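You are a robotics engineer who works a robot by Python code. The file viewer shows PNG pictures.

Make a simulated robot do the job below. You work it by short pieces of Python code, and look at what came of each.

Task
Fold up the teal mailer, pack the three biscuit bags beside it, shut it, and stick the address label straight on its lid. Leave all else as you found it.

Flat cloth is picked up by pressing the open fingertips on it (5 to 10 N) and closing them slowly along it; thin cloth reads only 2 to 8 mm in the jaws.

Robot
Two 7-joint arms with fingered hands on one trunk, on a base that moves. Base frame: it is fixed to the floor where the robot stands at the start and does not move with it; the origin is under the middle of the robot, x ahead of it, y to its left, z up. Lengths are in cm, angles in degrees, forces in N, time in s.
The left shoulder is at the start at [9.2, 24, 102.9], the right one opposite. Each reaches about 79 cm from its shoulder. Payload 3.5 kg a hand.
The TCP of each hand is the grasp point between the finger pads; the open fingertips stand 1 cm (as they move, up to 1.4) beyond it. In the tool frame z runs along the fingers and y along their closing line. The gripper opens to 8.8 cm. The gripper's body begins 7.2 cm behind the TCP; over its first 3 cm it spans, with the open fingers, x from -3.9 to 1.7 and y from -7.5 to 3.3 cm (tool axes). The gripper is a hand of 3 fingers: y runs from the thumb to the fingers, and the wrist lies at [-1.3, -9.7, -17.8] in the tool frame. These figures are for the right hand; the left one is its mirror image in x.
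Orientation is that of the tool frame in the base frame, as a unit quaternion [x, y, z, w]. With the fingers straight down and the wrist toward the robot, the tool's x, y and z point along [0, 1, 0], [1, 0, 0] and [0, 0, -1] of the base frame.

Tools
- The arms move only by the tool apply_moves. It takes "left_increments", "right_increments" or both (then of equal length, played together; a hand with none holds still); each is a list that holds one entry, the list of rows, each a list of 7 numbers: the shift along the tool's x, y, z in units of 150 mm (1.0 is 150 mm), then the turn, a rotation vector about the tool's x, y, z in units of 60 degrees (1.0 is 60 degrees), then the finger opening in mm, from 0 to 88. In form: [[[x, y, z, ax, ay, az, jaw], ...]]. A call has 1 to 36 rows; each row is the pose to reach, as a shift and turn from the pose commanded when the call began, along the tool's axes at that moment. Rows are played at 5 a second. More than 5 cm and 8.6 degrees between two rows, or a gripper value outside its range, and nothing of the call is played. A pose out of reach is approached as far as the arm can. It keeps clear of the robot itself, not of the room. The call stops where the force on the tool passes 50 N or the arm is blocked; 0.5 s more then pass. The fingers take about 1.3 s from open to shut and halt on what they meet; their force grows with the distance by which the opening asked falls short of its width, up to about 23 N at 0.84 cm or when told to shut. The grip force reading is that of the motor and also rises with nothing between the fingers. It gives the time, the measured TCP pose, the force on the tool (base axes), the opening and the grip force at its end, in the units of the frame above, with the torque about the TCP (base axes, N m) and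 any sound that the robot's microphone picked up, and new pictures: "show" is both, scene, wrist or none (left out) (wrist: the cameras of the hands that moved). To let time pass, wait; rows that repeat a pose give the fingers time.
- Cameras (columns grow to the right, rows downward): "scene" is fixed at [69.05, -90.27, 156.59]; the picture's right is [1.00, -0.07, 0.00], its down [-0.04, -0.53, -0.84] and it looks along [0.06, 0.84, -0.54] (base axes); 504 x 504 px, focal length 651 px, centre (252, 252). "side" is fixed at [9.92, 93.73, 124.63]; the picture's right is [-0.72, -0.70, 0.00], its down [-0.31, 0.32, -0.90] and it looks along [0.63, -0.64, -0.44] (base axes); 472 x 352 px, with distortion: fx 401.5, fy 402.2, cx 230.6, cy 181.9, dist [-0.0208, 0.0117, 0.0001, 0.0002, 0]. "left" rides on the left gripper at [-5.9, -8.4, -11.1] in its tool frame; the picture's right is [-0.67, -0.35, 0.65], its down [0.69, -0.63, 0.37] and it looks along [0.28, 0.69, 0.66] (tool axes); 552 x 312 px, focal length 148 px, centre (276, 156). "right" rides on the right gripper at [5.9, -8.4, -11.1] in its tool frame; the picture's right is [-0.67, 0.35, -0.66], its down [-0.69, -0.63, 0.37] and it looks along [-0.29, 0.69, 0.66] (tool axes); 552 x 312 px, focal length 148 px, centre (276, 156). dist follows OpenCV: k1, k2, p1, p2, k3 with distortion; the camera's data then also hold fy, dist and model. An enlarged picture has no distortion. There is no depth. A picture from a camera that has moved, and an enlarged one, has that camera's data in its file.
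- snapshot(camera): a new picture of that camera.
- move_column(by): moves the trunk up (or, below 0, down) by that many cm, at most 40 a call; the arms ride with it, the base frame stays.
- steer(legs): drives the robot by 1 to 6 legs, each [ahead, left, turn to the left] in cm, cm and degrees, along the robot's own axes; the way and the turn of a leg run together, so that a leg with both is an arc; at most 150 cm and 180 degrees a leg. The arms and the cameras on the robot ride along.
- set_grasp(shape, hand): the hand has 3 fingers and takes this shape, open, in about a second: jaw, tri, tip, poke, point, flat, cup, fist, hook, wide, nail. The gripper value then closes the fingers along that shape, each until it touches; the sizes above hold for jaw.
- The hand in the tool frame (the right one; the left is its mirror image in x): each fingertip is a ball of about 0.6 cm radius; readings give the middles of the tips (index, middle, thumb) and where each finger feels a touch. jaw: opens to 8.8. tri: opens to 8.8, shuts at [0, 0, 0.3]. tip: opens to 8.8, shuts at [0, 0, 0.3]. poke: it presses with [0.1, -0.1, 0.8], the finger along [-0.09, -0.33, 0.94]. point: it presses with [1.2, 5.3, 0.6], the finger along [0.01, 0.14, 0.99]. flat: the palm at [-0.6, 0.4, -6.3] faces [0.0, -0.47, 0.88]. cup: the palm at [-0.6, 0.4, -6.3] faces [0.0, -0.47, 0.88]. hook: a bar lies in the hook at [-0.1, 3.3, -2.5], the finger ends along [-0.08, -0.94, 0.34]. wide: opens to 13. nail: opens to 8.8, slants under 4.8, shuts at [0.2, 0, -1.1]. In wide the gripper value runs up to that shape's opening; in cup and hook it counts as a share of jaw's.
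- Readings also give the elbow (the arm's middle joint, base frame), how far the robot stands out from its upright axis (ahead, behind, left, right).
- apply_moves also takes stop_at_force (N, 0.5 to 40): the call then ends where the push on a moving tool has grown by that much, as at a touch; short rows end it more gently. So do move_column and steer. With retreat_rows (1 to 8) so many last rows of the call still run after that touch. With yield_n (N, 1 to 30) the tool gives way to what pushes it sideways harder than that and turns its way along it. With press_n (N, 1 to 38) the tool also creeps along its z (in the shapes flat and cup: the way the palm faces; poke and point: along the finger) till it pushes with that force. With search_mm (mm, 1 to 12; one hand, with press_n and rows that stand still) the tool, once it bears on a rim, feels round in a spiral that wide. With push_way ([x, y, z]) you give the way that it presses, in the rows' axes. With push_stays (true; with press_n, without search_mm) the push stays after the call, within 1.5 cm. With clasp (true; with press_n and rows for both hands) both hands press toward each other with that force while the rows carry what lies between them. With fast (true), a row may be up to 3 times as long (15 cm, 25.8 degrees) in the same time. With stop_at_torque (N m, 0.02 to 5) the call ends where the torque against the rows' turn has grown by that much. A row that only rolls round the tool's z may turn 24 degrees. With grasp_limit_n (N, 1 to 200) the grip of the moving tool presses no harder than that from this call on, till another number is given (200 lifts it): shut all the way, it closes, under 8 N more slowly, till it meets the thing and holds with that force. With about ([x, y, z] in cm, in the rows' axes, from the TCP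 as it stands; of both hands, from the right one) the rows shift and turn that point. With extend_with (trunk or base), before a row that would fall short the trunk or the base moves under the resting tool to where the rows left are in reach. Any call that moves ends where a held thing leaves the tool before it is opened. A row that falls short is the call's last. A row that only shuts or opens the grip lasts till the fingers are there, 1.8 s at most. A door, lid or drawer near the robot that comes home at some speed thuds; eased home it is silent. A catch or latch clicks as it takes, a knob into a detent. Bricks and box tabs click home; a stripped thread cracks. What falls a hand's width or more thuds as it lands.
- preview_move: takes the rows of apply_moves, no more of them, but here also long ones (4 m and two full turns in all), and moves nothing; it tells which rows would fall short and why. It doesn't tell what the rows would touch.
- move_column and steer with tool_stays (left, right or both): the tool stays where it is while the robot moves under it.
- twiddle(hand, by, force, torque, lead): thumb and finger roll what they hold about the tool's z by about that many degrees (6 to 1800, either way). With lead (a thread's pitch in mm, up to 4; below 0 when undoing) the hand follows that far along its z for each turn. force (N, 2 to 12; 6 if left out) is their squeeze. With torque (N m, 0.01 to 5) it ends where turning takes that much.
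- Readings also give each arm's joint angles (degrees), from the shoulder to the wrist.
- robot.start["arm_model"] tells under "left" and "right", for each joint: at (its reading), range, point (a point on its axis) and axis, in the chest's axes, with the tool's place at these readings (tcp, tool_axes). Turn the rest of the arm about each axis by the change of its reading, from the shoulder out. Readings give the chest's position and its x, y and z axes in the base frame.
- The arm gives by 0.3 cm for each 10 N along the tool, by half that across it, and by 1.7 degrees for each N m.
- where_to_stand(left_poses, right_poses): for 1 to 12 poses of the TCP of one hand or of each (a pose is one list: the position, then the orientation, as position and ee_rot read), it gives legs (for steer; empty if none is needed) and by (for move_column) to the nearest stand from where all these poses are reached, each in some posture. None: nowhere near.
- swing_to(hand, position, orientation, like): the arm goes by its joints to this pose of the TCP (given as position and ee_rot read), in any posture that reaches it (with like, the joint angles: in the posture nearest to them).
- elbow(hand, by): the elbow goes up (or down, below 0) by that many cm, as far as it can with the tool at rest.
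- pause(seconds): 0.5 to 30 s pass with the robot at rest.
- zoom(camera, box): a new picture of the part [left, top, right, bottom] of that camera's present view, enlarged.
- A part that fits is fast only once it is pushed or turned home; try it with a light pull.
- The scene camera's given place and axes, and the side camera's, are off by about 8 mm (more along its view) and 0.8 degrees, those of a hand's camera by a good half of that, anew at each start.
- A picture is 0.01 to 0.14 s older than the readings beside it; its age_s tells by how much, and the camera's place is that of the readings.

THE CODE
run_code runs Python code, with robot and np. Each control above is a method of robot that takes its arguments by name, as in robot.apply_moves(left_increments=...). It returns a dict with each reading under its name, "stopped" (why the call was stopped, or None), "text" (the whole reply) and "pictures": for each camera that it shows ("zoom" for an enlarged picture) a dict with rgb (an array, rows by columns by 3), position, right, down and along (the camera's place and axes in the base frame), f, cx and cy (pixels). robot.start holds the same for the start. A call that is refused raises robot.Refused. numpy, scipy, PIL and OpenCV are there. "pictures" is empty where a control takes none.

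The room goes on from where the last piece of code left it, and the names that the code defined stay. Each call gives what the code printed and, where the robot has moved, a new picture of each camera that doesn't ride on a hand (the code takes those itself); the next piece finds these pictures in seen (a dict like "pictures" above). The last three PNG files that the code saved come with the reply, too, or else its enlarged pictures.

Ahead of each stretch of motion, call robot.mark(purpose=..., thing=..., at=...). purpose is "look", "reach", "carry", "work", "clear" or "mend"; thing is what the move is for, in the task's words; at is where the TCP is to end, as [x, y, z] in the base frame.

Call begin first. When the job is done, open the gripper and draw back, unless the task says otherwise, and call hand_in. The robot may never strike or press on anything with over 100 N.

Request:
begin()

```text
The code runs in /workdir/runs/start0.
t: 0.0
left_position: [40.67, 38.5, 105.65]
left_ee_rot: [0.707, 0.707, 0.0, -0.001]
left_force: [-0.3, -0.8, 1.0]
left_ft_torque: [0.01, 0.04, -0.03]
left_opening: 8.75
left_gripper_force: 0.1
left_shape: jaw
left_fingertips: [[-0.49, 4.84, 0.16], [0.86, 4.99, 0.3], [0.02, -5.12, 0.1]]
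left_joint angles: [-4.3, 94.8, 62.7, 121.6, 132.7, -112.8, 72.2]
left_elbow: [11.49, 54.19, 107.61]
right_position: [49.29, -4.41, 100.42]
right_ee_rot: [0.708, 0.706, 0.0, -0.001]
right_force: [-0.1, 0.0, 0.4]
right_ft_torque: [-0.01, 0.01, 0.0]
right_opening: 8.76
right_gripper_force: 0.0
right_shape: jaw
right_fingertips: [[0.49, 4.88, 0.19], [-0.91, 5.02, 0.27], [0.01, -5.06, 0.04]]
right_joint angles: [153.7, 54.4, -110.7, 118.4, -109.9, 74.5, -107.3]
right_elbow: [30.22, -31.17, 127.98]
trunk travel left (down, up): [-12.5, 33.0]
robot x, y, heading: [-0.28, -0.17, -0.1]
stands out: [55.7, 23.8, 60.7, 38.2]
chest position: [5.81, 0.09, 103.89]
chest axes: [[0.9586, -0.0004, -0.2846], [0.0, 1.0, -0.0013], [0.2846, 0.0012, 0.9586]]
at 0 s; pictures: scene, side
```

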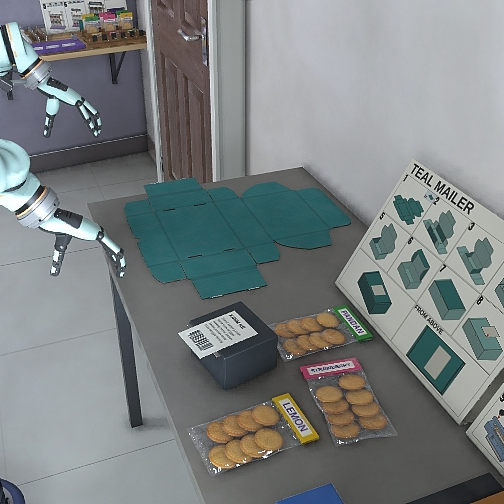

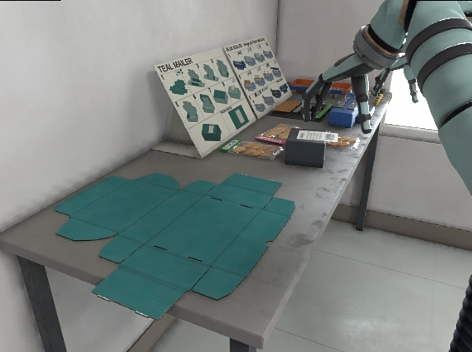

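```python
from PIL import Image
import json
print(robot.start.keys())
print(robot.start["arm_model"])
def zoom(cam, box, name):
    r = robot.zoom(camera=cam, box=box)
    p = r["pictures"]["zoom"]
    Image.fromarray(p["rgb"]).save(name)
    print(name, p["rgb"].shape, {k:v for k,v in p.items() if k!="rgb"})
    return p
z1=zoom("scene",[330,150,504,430],"board.png")
z2=zoom("scene",[110,130,360,330],"flat.png")
z3=zoom("side",[40,150,310,335],"flat_side.png")
```

```text
dict_keys(['stopped', 'text', 't', 'left_position', 'left_ee_rot', 'left_force', 'left_ft_torque', 'left_opening', 'left_gripper_force', 'left_shape', 'left_fingertips', 'left_joint angles', 'left_elbow', 'right_position', 'right_ee_rot', 'right_force', 'right_ft_torque', 'right_opening', 'right_gripper_force', 'right_shape', 'right_fingertips', 'right_joint angles', 'right_elbow', 'trunk travel left (down, up)', 'robot x, y, heading', 'stands out', 'chest position', 'chest axes', 'pictures', 'arm_model'])
{'left': {'at': [-4.32, 94.84, 62.75, 121.56, 132.67, -112.81, 72.15], 'range': [[-66.0, 170.0], [-23.0, 147.0], [-147.0, 147.0], [2.0, 144.0], [-164.0, 164.0], [-164.0, 164.0], [-172.0, 172.0]], 'point': [[3.62, 17.17, 0.07], [3.47, 23.91, 0.08], [3.32, 32.91, 0.86], [4.46, 53.72, 5.13], [9.33, 50.79, 12.86], [18.1, 39.58, 26.1], [22.53, 39.59, 22.85]], 'axis': [[0.0013, -0.955, -0.2967], [0.9974, 0.0227, -0.0686], [0.0168, -0.9961, -0.0861], [0.8545, 0.059, -0.5161], [-0.4511, 0.5767, -0.6811], [-0.8911, -0.2649, -0.3685], [-0.8058, -0.0012, 0.5922]], 'slides': [False, False, False, False, False, False, False], 'tcp': [32.49, 38.34, 11.85], 'tool_axes': [[-0.0002, 1.0, 0.0017], [0.9579, -0.0003, 0.2872], [0.2872, 0.0017, -0.9579]]}, 'right': {'at': [153.67, 54.37, -110.69, 118.45, -109.87, 74.52,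 -107.27], 'range': [[-66.0, 170.0], [-23.0, 147.0], [-147.0, 147.0], [2.0, 144.0], [-164.0, 164.0], [-164.0, 164.0], [-172.0, 172.0]], 'point': [[3.63, -17.43, 0.02], [4.51, -23.06, 3.63], [7.67, -26.38, 11.41], [16.7, -31.76, 29.91], [21.4, -23.41, 29.44], [27.84, -6.07, 23.46], [32.28, -6.07, 20.21]], 'axis': [[-0.0006, -0.9557, 0.2943], [0.8977, -0.1302, -0.4209], [0.3507, -0.3672, 0.8615], [-0.7455, 0.4473, 0.4941], [0.3313, 0.892, -0.3076], [-0.0859, 0.2611, -0.9615], [0.8061, 0.0014, -0.5918]], 'slides': [False, False, False, False, False, False, False], 'tcp': [42.24, -4.77, 9.22], 'tool_axes': [[0.0013, 1.0, 0.0041], [0.9578, -0.0024, 0.2876], [0.2876, 0.0036, -0.9578]]}}
board.png (504, 504, 3) {'position': array([ 69.05, -90.27, 156.59]), 'right': array([ 0.9975, -0.07  ,  0.    ]), 'down': array([-0.0374, -0.5338, -0.8448]), 'along': array([ 0.0591,  0.8427, -0.5351]), 'f': 1171.5, 'cx': 50.4, 'cy': 183.6, 'age_s': 0.035}
flat.png (504, 504, 3) {'position': array([ 69.05, -90.27, 156.59]), 'right': array([ 0.9975, -0.07  ,  0.    ]), 'down': array([-0.0374, -0.5338, -0.8448]), 'along': array([ 0.0591,  0.8427, -0.5351]), 'f': 1312.1, 'cx': 286.3, 'cy': 296.4, 'age_s': 0.035}
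flat_side.png (351, 472, 3) {'position': array([  9.92,  93.73, 124.63]), 'right': array([-0.7166, -0.6975,  0.    ]), 'down': array([-0.3082,  0.3167, -0.8971]), 'along': array([ 0.6257, -0.6429, -0.4419]), 'f': 698.0, 'cx': 333.4, 'cy': 69.4, 'age_s': 0.018}
at 0 s; pictures: board.png, flat.png, flat_side.png
```

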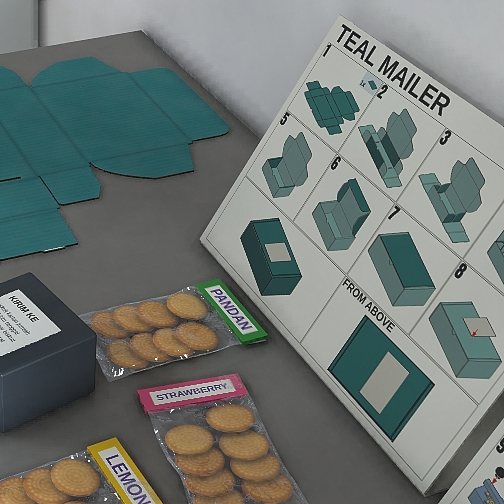

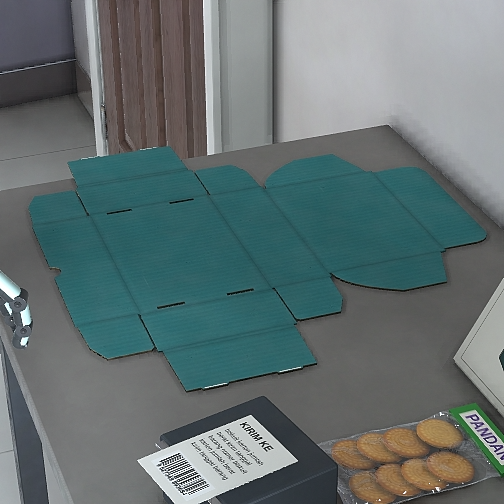

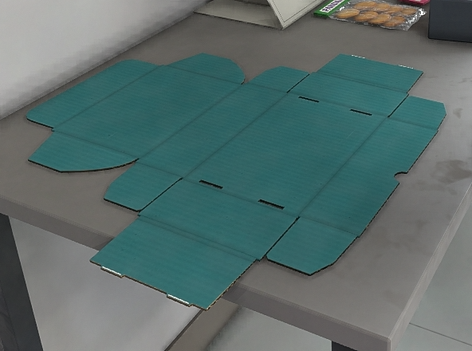

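```python
z=zoom("side",[150,40,260,160],"b1.png")
z=zoom("scene",[360,170,470,280],"b2.png")
z=zoom("scene",[410,220,504,330],"b3.png")
```

```text
b1.png (351, 472, 3) {'position': array([  9.92,  93.73, 124.63]), 'right': array([-0.7166, -0.6975,  0.    ]), 'down': array([-0.3082,  0.3167, -0.8971]), 'along': array([ 0.6257, -0.6429, -0.4419]), 'f': 1171.5, 'cx': 310.8, 'cy': 414.5, 'age_s': 0.018}
b2.png (504, 504, 3) {'position': array([ 69.05, -90.27, 156.59]), 'right': array([ 0.9975, -0.07  ,  0.    ]), 'down': array([-0.0374, -0.5338, -0.8448]), 'along': array([ 0.0591,  0.8427, -0.5351]), 'f': 2982.1, 'cx': -494.8, 'cy': 375.7, 'age_s': 0.035}
b3.png (504, 504, 3) {'position': array([ 69.05, -90.27, 156.59]), 'right': array([ 0.9975, -0.07  ,  0.    ]), 'down': array([-0.0374, -0.5338, -0.8448]), 'along': array([ 0.0591,  0.8427, -0.5351]), 'f': 2982.1, 'cx': -650.6, 'cy': 146.6, 'age_s': 0.035}
at 0 s; pictures: b1.png, b2.png, b3.png
```

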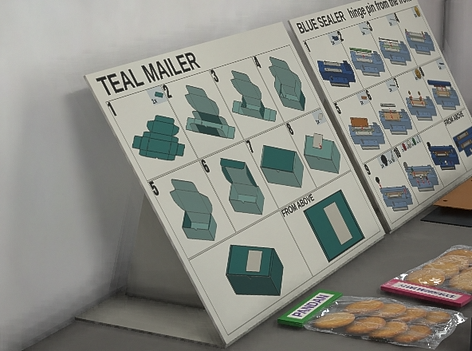

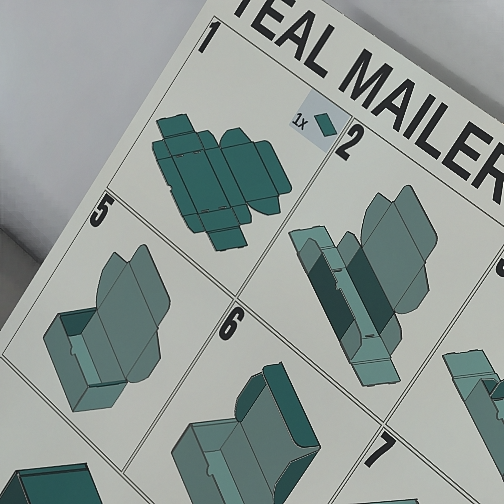

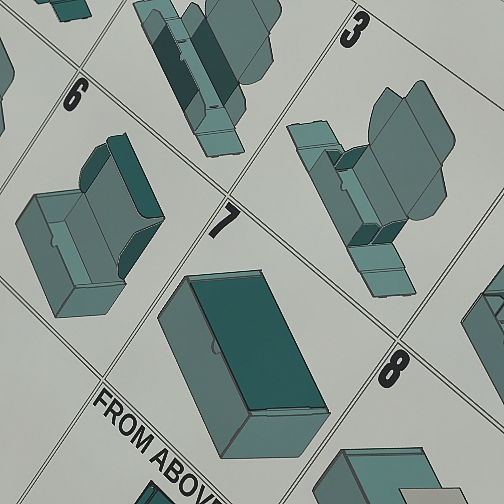

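```python
z=zoom("scene",[340,250,504,414],"b4.png")
z=zoom("scene",[170,285,290,405],"b5.png")
z=zoom("side",[210,90,390,190],"b6.png")
```

```text
b4.png (504, 504, 3) {'position': array([ 69.05, -90.27, 156.59]), 'right': array([ 0.9975, -0.07  ,  0.    ]), 'down': array([-0.0374, -0.5338, -0.8448]), 'along': array([ 0.0591,  0.8427, -0.5351]), 'f': 2000.2, 'cx': -270.4, 'cy': 6.1, 'age_s': 0.035}
b5.png (504, 504, 3) {'position': array([ 69.05, -90.27, 156.59]), 'right': array([ 0.9975, -0.07  ,  0.    ]), 'down': array([-0.0374, -0.5338, -0.8448]), 'along': array([ 0.0591,  0.8427, -0.5351]), 'f': 2733.6, 'cx': 344.4, 'cy': -138.6, 'age_s': 0.035}
b6.png (351, 472, 3) {'position': array([  9.92,  93.73, 124.63]), 'right': array([-0.7166, -0.6975,  0.    ]), 'down': array([-0.3082,  0.3167, -0.8971]), 'along': array([ 0.6257, -0.6429, -0.4419]), 'f': 1049.6, 'cx': 53.8, 'cy': 285.0, 'age_s': 0.018}
at 0 s; pictures: b4.png, b5.png, b6.png
```

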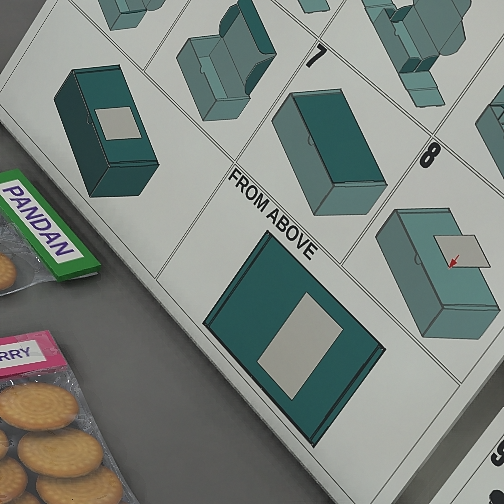

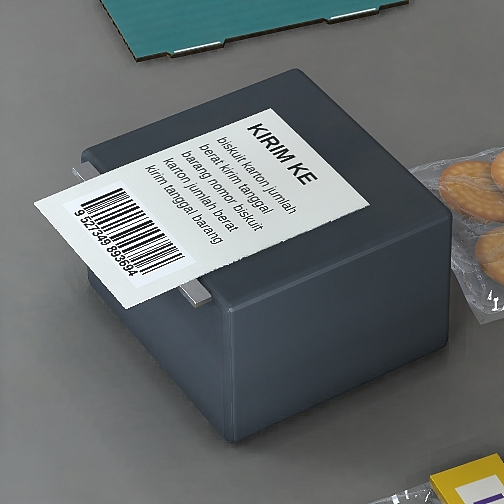

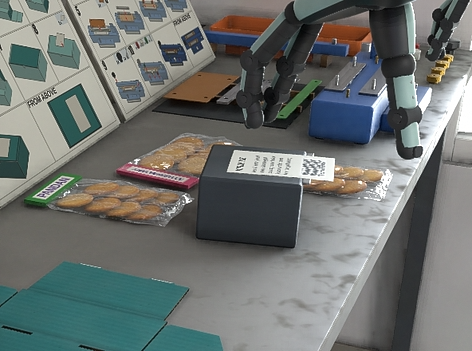

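```python
pl=robot.snapshot(camera="left")["pictures"]["left"]
pr=robot.snapshot(camera="right")["pictures"]["right"]
def save(p,name,s=1):
    im=Image.fromarray(p["rgb"]); 
    if s!=1: im=im.resize((int(im.width*s),int(im.height*s)),Image.LANCZOS)
    im.save(name)
save(pl,"l.png",2);save(pr,"r.png",2)
print({k:v for k,v in pl.items() if k!="rgb"})
print({k:v for k,v in robot.start["pictures"]["side"].items() if k!="rgb"})
```

```text
{'position': array([ 32.25,  32.82, 116.59]), 'right': array([-0.349 , -0.6704, -0.6548]), 'down': array([-0.6293,  0.6854, -0.3663]), 'along': array([ 0.6944,  0.2842, -0.6611]), 'f': 148.0, 'cx': 276.0, 'cy': 156.0, 'age_s': 0.027}
{'position': array([  9.92,  93.73, 124.63]), 'right': array([-0.7166, -0.6975,  0.    ]), 'down': array([-0.3082,  0.3167, -0.8971]), 'along': array([ 0.6257, -0.6429, -0.4419]), 'f': 401.5, 'cx': 230.6, 'cy': 181.9, 'fy': 402.2, 'dist': array([-0.0208,  0.0117,  0.0001,  0.0002,  0.    ]), 'model': 'radial', 'age_s': 0.018}
at 0 s; pictures: l.png, r.png
```

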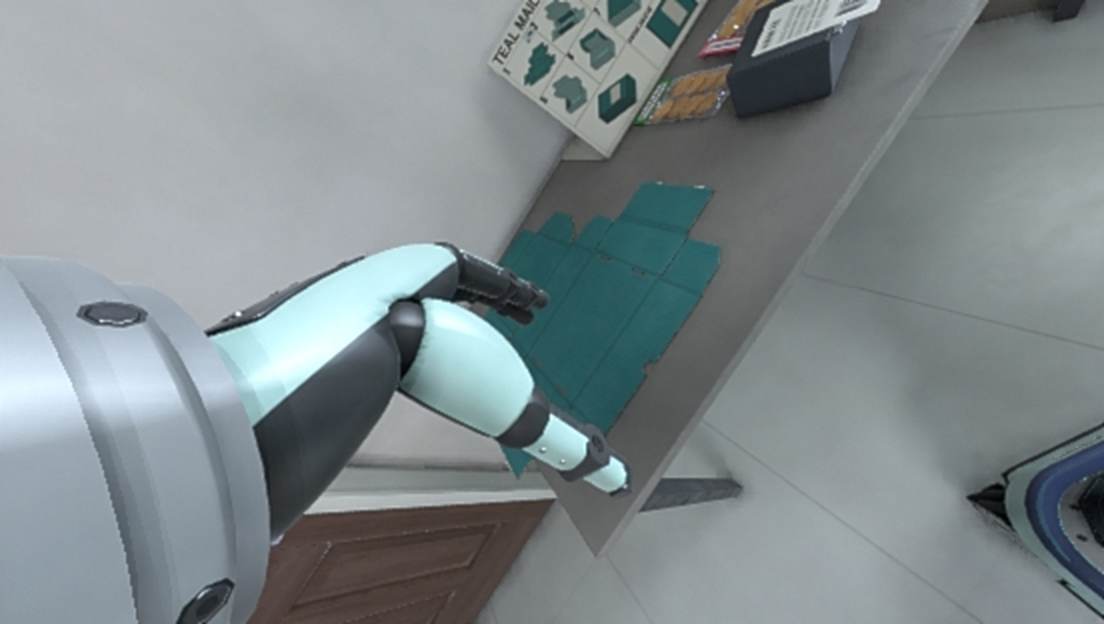

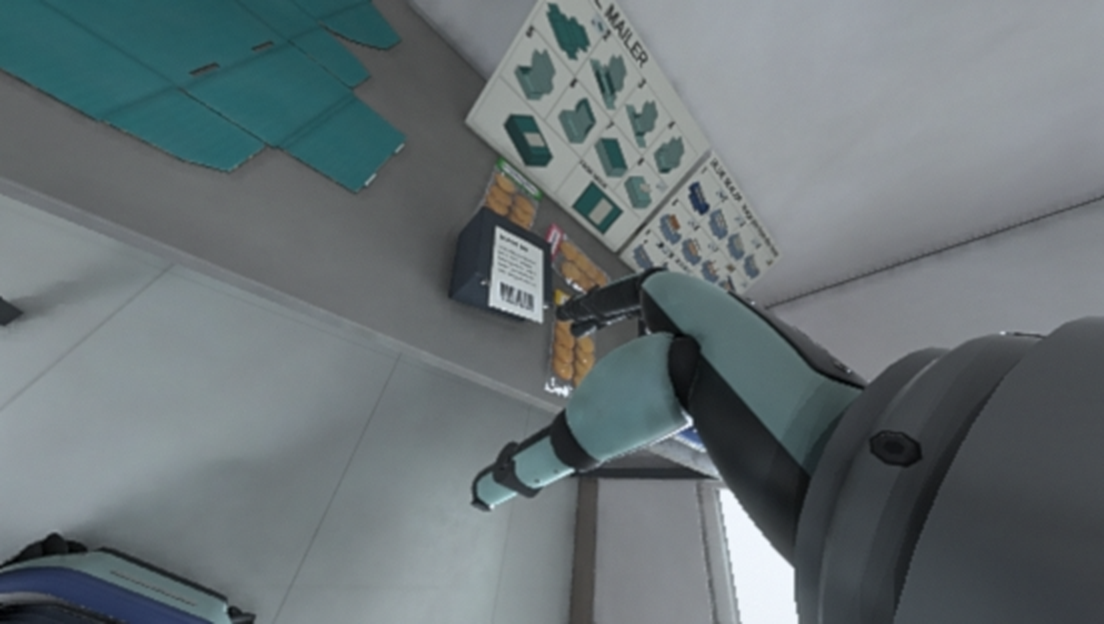

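```python
import cv2
from scipy.spatial.transform import Rotation as Rot
def Z(cam, box): return robot.zoom(camera=cam, box=[int(b) for b in box])["pictures"]["zoom"]
def ray(p,u,v):
    d=p["along"]+p["right"]*(u-p["cx"])/p["f"]+p["down"]*(v-p["cy"])/p.get("fy",p["f"])
    return np.array(p["position"],float), d/np.linalg.norm(d)
def proj(p,X):
    X=np.asarray(X,float)-p["position"]
    a=X@p["along"]
    return np.stack([p["cx"]+p["f"]*(X@p["right"])/a, p["cy"]+p.get("fy",p["f"])*(X@p["down"])/a],-1)
def onz(p,u,v,z):
    o,d=ray(p,u,v); return o+d*(z-o[2])/d[2]
def tri(obs):
    A=np.zeros((3,3));b=np.zeros(3)
    rs=[ray(*o) for o in obs]
    for o,d in rs:
        M=np.eye(3)-np.outer(d,d);A+=M;b+=M@o
    X=np.linalg.solve(A,b)
    return X,[round(float(np.linalg.norm(np.cross(X-o,d))),2) for o,d in rs]
zs=Z("scene",[115,160,275,320]); save(zs,"a.png",2)
zd=Z("side",[80,165,305,330]); save(zd,"b.png",2)
zr=Z("right",[0,0,220,124]); save(zr,"c.png",2)
print(zs["rgb"].shape,zd["rgb"].shape,zr["rgb"].shape)
```

```text
(504, 504, 3) (351, 472, 3) (312, 552, 3)
at 0 s; pictures: a.png, b.png, c.png
```

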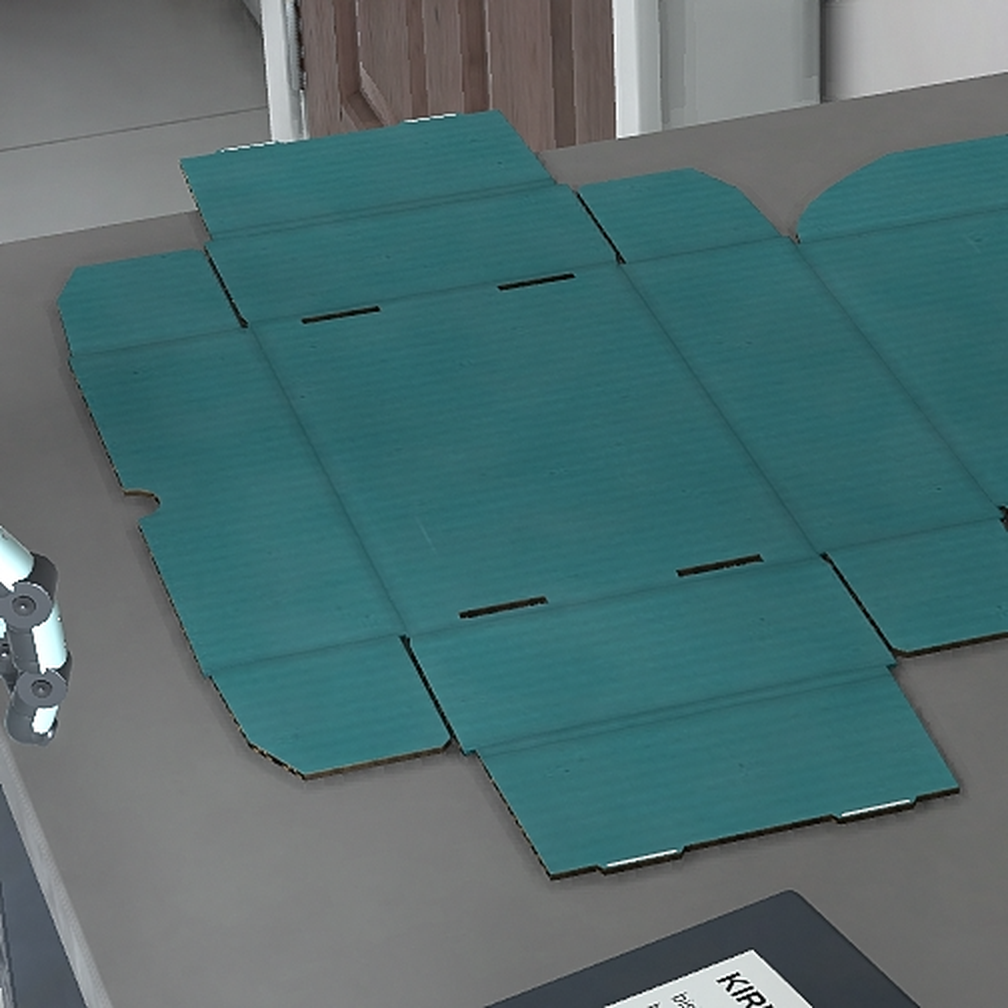

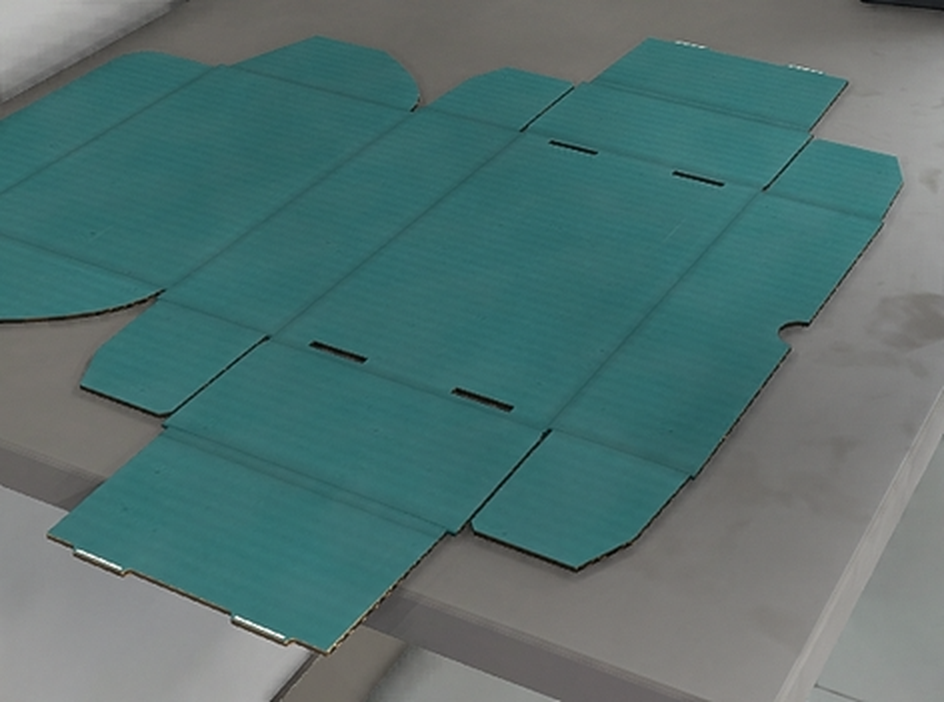

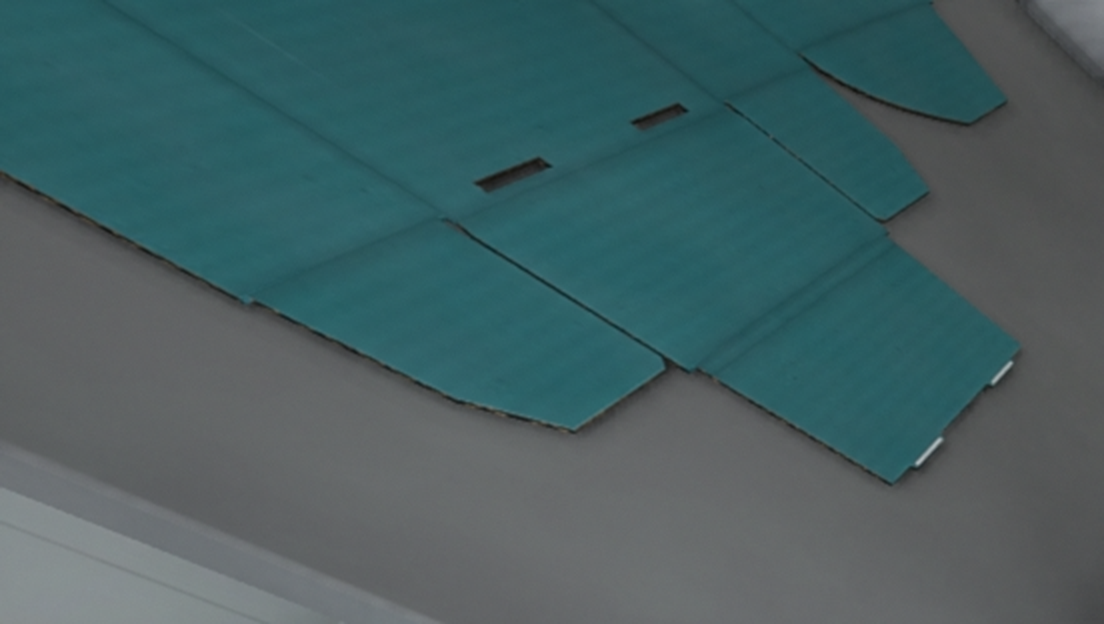

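```python
pts={'A':[(zs,552,876),(zd,848,79),(zr,891,482)],'B':[(zs,958,789),(zd,650,38),(zr,1020,346)],
'C':[(zs,181,160),(zd,328,650)],'D':[(zs,497,110),(zd,48,536)],
'S1':[(zs,503,607),(zd,698,178),(zr,513,174)],'S2':[(zs,719,565),(zd,573,147),(zr,659,116)],
'S3':[(zs,341,315),(zd,483,399)],'S4':[(zs,536,281),(zd,338,351)]}
for k,o in pts.items():
    X,e=tri([(p,u/2,v/2) for p,u,v in o]); print(k,X.round(2),e)
zl=Z("left",[230,80,400,176]); save(zl,"a.png",2)
zh=Z("scene",[0,20,150,290]); save(zh,"b.png",2)
zh2=Z("side",[290,40,410,140]); save(zh2,"c.png",2)
def tipsW(r,h):
    R=Rot.from_quat(r[h+"_ee_rot"]); return np.array(r[h+"_position"])+R.apply(np.array(r[h+"_fingertips"]))
for h in ("left","right"):
    T=tipsW(robot.start,h); print(h,T.round(2)); print(proj(zh,T)*2); print(proj(zh2,T)*2)
```

```text
A [66.26 16.81 77.9 ] [0.28, 0.28, 0.27]
B [79.76 20.77 77.85] [0.27, 0.38, 0.37]
C [50.78 68.38 78.05] [0.35, 0.35]
D [64.19 72.48 77.89] [0.39, 0.39]
S1 [64.58 32.72 78.05] [0.32, 0.32, 0.29]
S2 [72.34 35.01 78.04] [0.32, 0.38, 0.37]
S3 [58.12 54.26 77.98] [0.3, 0.3]
S4 [65.89 56.57 77.96] [0.31, 0.31]
left [[ 45.51  38.01 105.48]
 [ 45.66  39.36 105.34]
 [ 35.55  38.52 105.56]]
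[[352.44546175 423.58946935]
 [358.74074691 416.63582185]
 [170.58374981 423.60529106]]
[[197.72615079 512.23462524]
 [159.17111684 528.53179349]
 [576.49470541 607.14440762]]
right [[ 54.17  -3.93 100.22]
 [ 54.31  -5.33 100.14]
 [ 44.23  -4.39 100.39]]
[[443.46540172 915.92682444]
 [443.53094639 936.03006419]
 [200.42462006 927.87822159]]
[[642.704003   366.40197905]
 [656.72890793 361.39168781]
 [924.99876831 408.47157399]]
at 0 s; pictures: a.png, b.png, c.png
```

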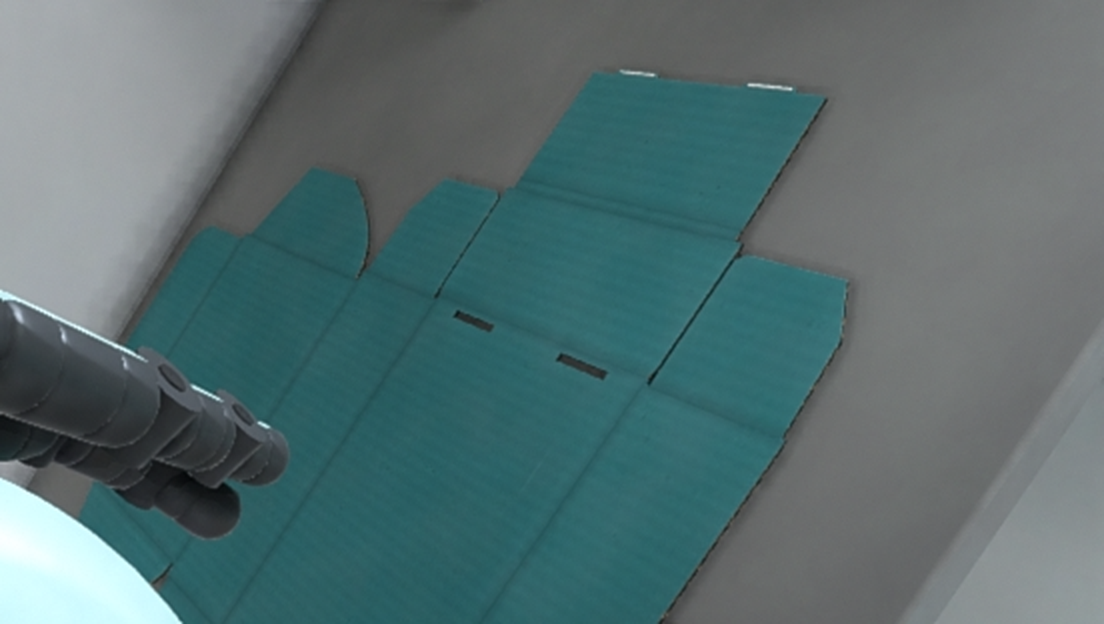

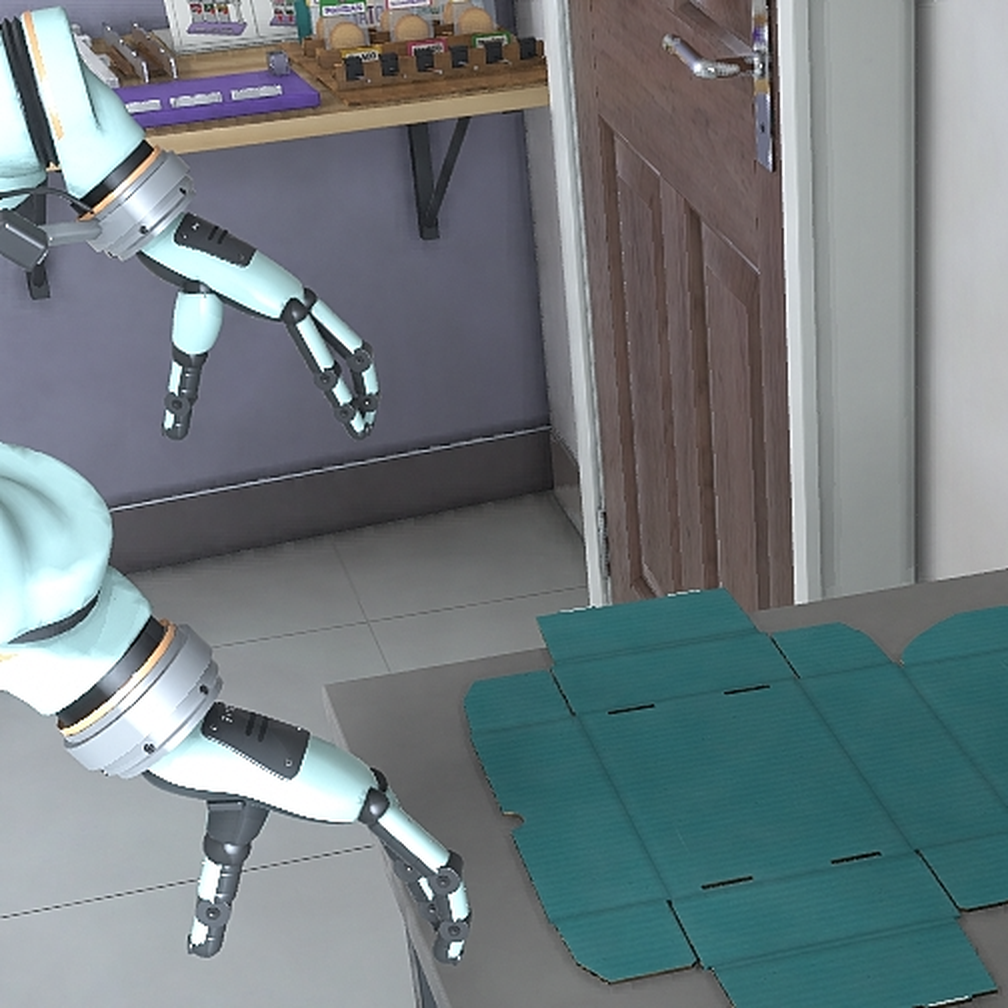

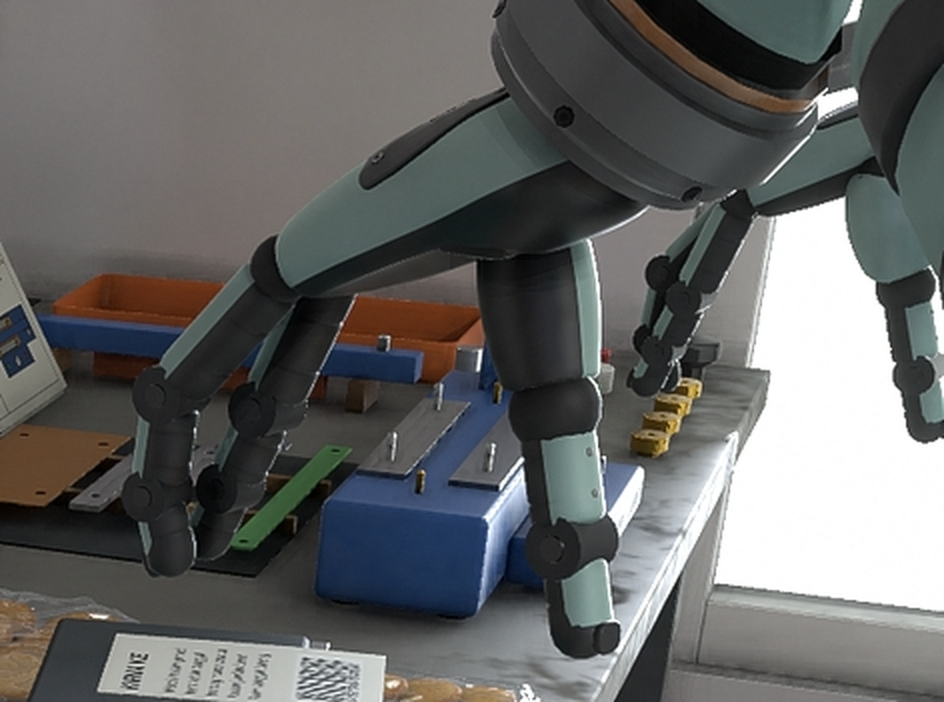

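```python
from scipy.optimize import least_squares
zp=Z("scene",[170,285,290,405]); zq=Z("side",[270,110,350,170]); zt=Z("right",[200,85,330,180])
save(zp,"a.png",2);save(zq,"b.png",2);save(zt,"c.png",2)
```

```text
at 0 s; pictures: a.png, b.png, c.png
```

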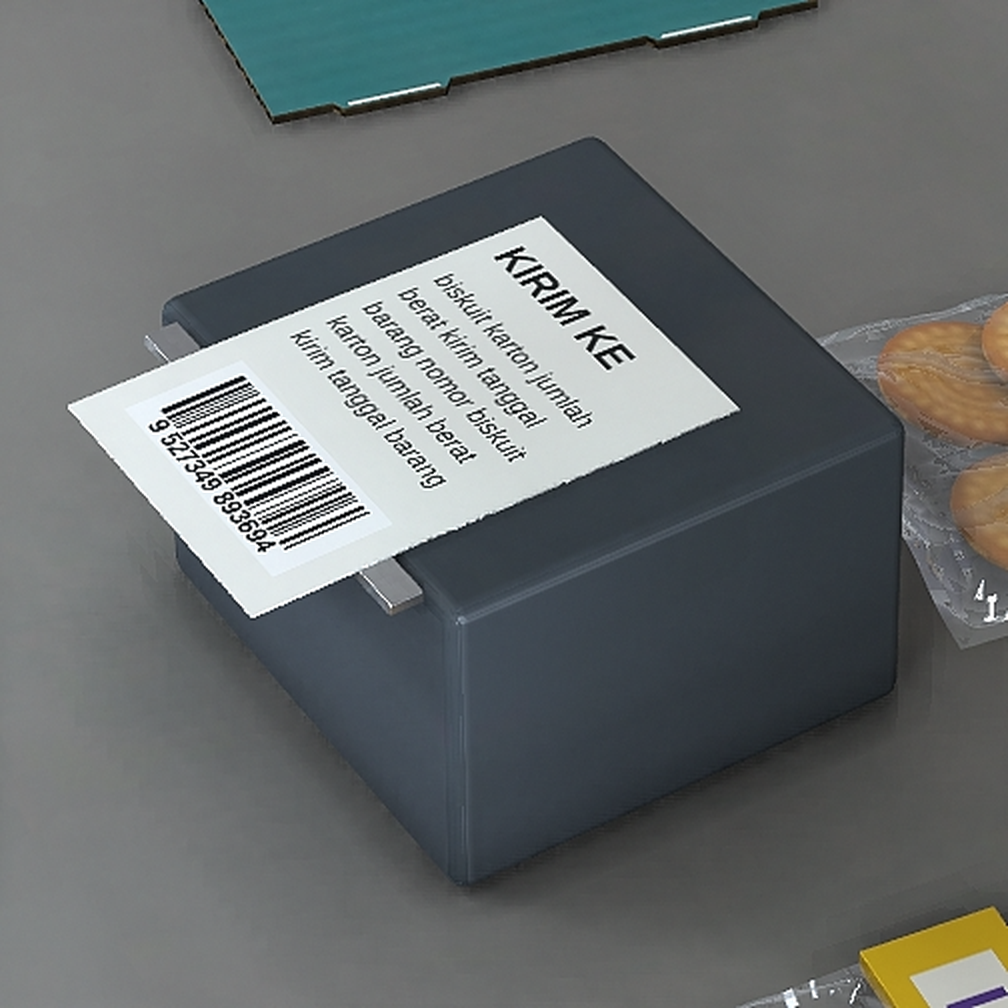

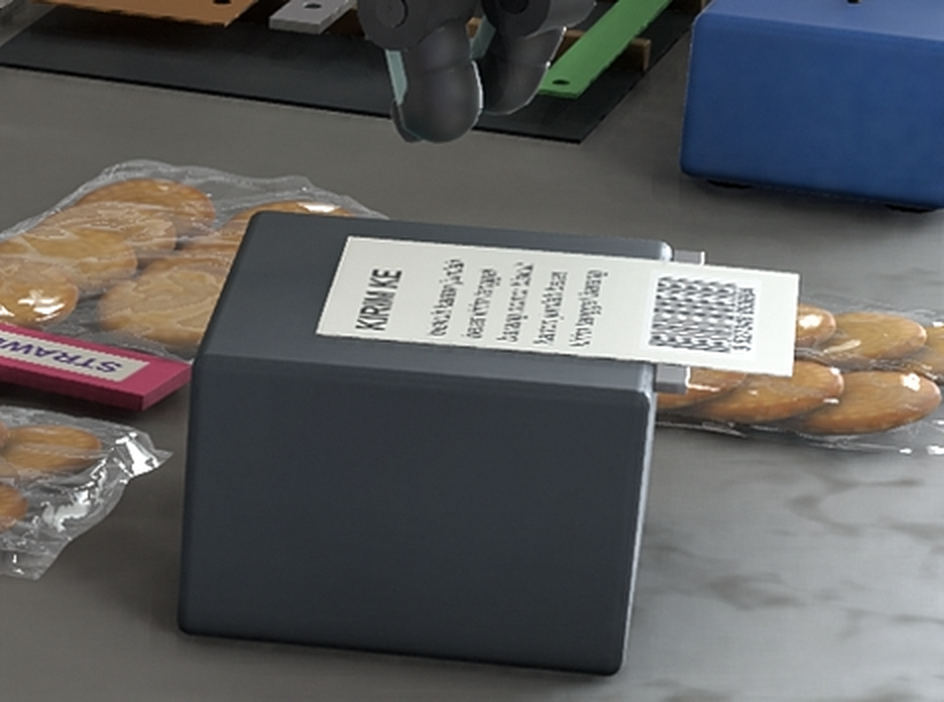

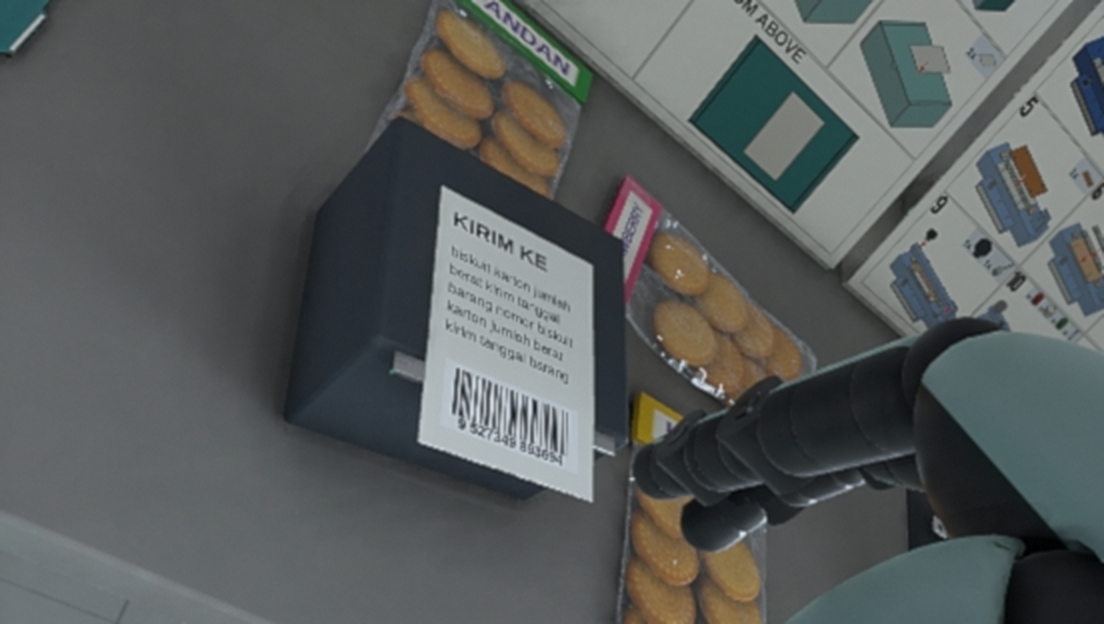

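```python
for p in (zs,zh,zp): p["cam"]="scene"
for p in (zd,zh2,zq): p["cam"]="side"
for p in (zr,zt): p["cam"]="right"
zl["cam"]="left"
pts['A'].append((zl,826,97));pts['B'].append((zl,594,73));pts['S1'].append((zl,582,366));pts['S2'].append((zl,474,321))
pts['L1']=[(zp,68,406),(zq,792,376),(zt,419,441)]
pts['L2']=[(zp,250,617),(zq,799,274),(zt,592,501)]
pts['L3']=[(zp,741,408),(zq,349,237),(zt,593,267)]
pts['L4']=[(zp,541,216),(zq,316,334),(zt,442,186)]
TL=tipsW(robot.start,"left");TR=tipsW(robot.start,"right")
known=[(zh,359,426,TL[0]),(zh,176,426,TL[2]),(zh,449,948,TR[1]),(zh,204,942,TR[2]),
(zh2,211,535,TL[0]),(zh2,169,553,TL[1]),(zh2,580,630,TL[2]),(zh2,646,381,TR[0]),(zh2,929,426,TR[2]),
(zl,262,458,TL[0]),(zl,210,510,TL[1]),(zt,662,470,TR[0]),(zt,711,522,TR[1])]
cams=["scene","side","left","right"]
def corr(p,c):
    # c: 6-vector in camera axes: translation, rotvec (rad)
    M=np.stack([p["right"],p["down"],p["along"]],1).astype(float)
    U,_,Vt=np.linalg.svd(M);M=U@Vt
    q=dict(p); q["position"]=np.array(p["position"])+M@c[:3]
    M2=M@Rot.from_rotvec(c[3:]).as_matrix()
    q["right"],q["down"],q["along"]=M2.T
    return q
names=list(pts)
X0=np.array([tri([(p,u/2,v/2) for p,u,v in pts[k]])[0] for k in names])
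flat=[i for i,k in enumerate(names) if k[0]!='L']
def res(x):
    C={c:x[6*i:6*i+6] for i,c in enumerate(cams)}; X=x[24:].reshape(-1,3); r=[]
    for i,k in enumerate(names):
        for p,u,v in pts[k]:
            r+=list((proj(corr(p,C[p["cam"]]),X[i])*2-[u,v])/1.5)
    for p,u,v,T in known:
        r+=list((proj(corr(p,C[p["cam"]]),T)*2-[u,v])/(3 if p["cam"] in("scene","side") else 8))
    for c in cams:
        s=1 if c in("scene","side") else .55
        r+=list(C[c][:3]/(np.array([.5,.5,.8])*s))+list(C[c][3:]/np.radians(.5*s))
    r+=list((X[flat,2]-X[flat,2].mean())/0.03)
    return np.array(r)
sol=least_squares(res,np.r_[np.zeros(24),X0.ravel()])
CC={c:sol.x[6*i:6*i+6] for i,c in enumerate(cams)}
for c in cams: print(c,CC[c][:3].round(2),np.degrees(CC[c][3:]).round(2))
XP=dict(zip(names,sol.x[24:].reshape(-1,3)))
for k in names: print(k,XP[k].round(2))
print(np.sqrt(np.mean(sol.fun**2)), sol.fun.round(1))
```

```text
scene [-0.41 -0.71  0.76] [-0.04  0.02 -0.39]
side [-0.3  -0.34 -0.67] [ 0.12 -0.08  0.16]
left [-0.07 -0.1   0.34] [-0.   -0.21 -0.22]
right [ 0.2  -0.49  0.3 ] [ 0.05 -0.08 -0.45]
A [66.28 16.92 78.45]
B [79.69 20.98 78.44]
C [50.73 68.75 78.45]
D [64.04 72.91 78.44]
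S1 [64.64 32.79 78.46]
S2 [72.35 35.14 78.47]
S3 [58.06 54.63 78.46]
S4 [65.78 57.   78.47]
L1 [62.32 -2.44 85.64]
L2 [66.02 -9.02 85.65]
L3 [75.92 -3.43 85.72]
L4 [72.17  3.19 85.71]
0.5023227267454206 [-0.3 -0.8  0.2  0.6  0.5  0.6 -0.5 -0.3 -0.  -0.9  0.1 -0.2  0.2  0.3
  0.2 -0.2 -0.2  0.  -0.1 -0.1 -0.4 -0.2 -0.2 -0.6  0.4  0.6  0.3  0.3
 -0.1 -0.3  0.1  0.1  0.5  0.4  0.3  0.2 -0.2  0.2 -0.1  0.5  0.1  0.1
  0.1  0.2  0.2  0.4  0.1  0.6 -0.2  0.1 -0.2  0.   0.2 -0.2  0.2 -0.3
  0.2  0.4  0.3  0.2 -0.3  0.5 -0.2 -0.6 -0.5 -0.5  0.2 -0.1  0.1 -0.1
 -0.4  0.2 -0.2  0.7 -0.1  0.3 -0.3  0.2 -0.3 -1.1 -1.3  0.1  0.  -0.4
  1.   0.1  0.1  0.6 -0.6 -0.5 -0.1  0.2  0.8 -0.4  0.4 -0.6  0.2 -1.1
 -0.8 -1.4  1.  -0.1  0.  -0.8 -0.6 -0.7 -0.8  0.2 -0.2  0.3 -0.2 -0.3
  0.8 -0.  -0.8 -0.8  0.7 -1.8  0.7  0.2 -0.3 -1.7 -0.3 -0.4 -0.1 -0.3
  0.2  0.4  0.1  0.4]
at 0 s; pictures: none, as the robot has not moved
```

```python
def ZC(cam,box):
    p=Z(cam,box); q=corr(p,CC[cam]); q["cam"]=cam; return q
def tiles(cam,box,size):
    out=[]
    H={"scene":1,"side":352/472}.get(cam,312/552)
    w=size;h=int(size*H)
    W0,H0={"scene":(504,504),"side":(472,352)}.get(cam,(552,312))
    for y in range(box[1],box[3],h-6):
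        for x in range(box[0],box[2],w-6):
            x0=min(x,W0-w);y0=min(y,H0-h)
            out.append(ZC(cam,[x0,y0,x0+w,y0+h]))
    return out
def ortho(ps,O,ex,ey,xr,yr,s=15,grid=5):
    # picture: up = ex, left = ey
    a=np.arange(xr[1],xr[0],-1/s); b=np.arange(yr[1],yr[0],-1/s)
    P=np.asarray(O)+a[:,None,None]*np.asarray(ex)+b[None,:,None]*np.asarray(ey)
    img=np.zeros(P.shape[:2]+(3,),np.uint8)
    for p in ps:
        uv=proj(p,P).astype(np.float32)-0.5
        h,w=p["rgb"].shape[:2]
        m=(uv[...,0]>1)&(uv[...,0]<w-2)&(uv[...,1]>1)&(uv[...,1]<h-2)&(((P-p["position"])@p["along"])>0)
        im=cv2.remap(np.ascontiguousarray(p["rgb"]),uv[...,0],uv[...,1],cv2.INTER_CUBIC)
        img[m]=im[m]
    if grid:
        for x in np.arange(np.ceil(xr[0]/grid)*grid,xr[1],grid):
            for y in np.arange(np.ceil(yr[0]/grid)*grid,yr[1],grid):
                cv2.drawMarker(img,(int(round((yr[1]-y)*s)),int(round((xr[1]-x)*s))),(255,60,60),cv2.MARKER_CROSS,5,1)
            cv2.putText(img,"%g"%x,(2,int((xr[1]-x)*s)+4),0,0.4,(255,255,0),1)
        for y in np.arange(np.ceil(yr[0]/grid)*grid,yr[1],grid):
            cv2.putText(img,"%g"%y,(int((yr[1]-y)*s)-8,12),0,0.4,(255,255,0),1)
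    return img
TS=tiles("scene",[80,150,420,504],110)
TD=tiles("side",[0,150,330,352],120)
Image.fromarray(ortho(TS,[0,0,78.2],[1,0,0],[0,1,0],[40,115],[-45,80],s=10)).save("a.png")
O=(XP['S1']+XP['S2']+XP['S3']+XP['S4'])/4
ey=(XP['C']+XP['D']-XP['A']-XP['B']);ey[2]=0;ey/=np.linalg.norm(ey);ex=np.cross(ey,[0,0,1])
print(O,ex,ey,np.degrees(np.arctan2(ex[1],ex[0])))
Image.fromarray(ortho(TS,O,ex,ey,[-25,45],[-32,32],s=16)).save("b.png")
Image.fromarray(ortho(TD,O,ex,ey,[-25,45],[-32,32],s=16)).save("c.png")
```

```text
[65.20775193 44.89097419 78.46277559] [ 0.95761569  0.28804895 -0.        ] [-0.28804895  0.95761569  0.        ] 16.74118558153824
at 0 s; pictures: a.png, b.png, c.png
```

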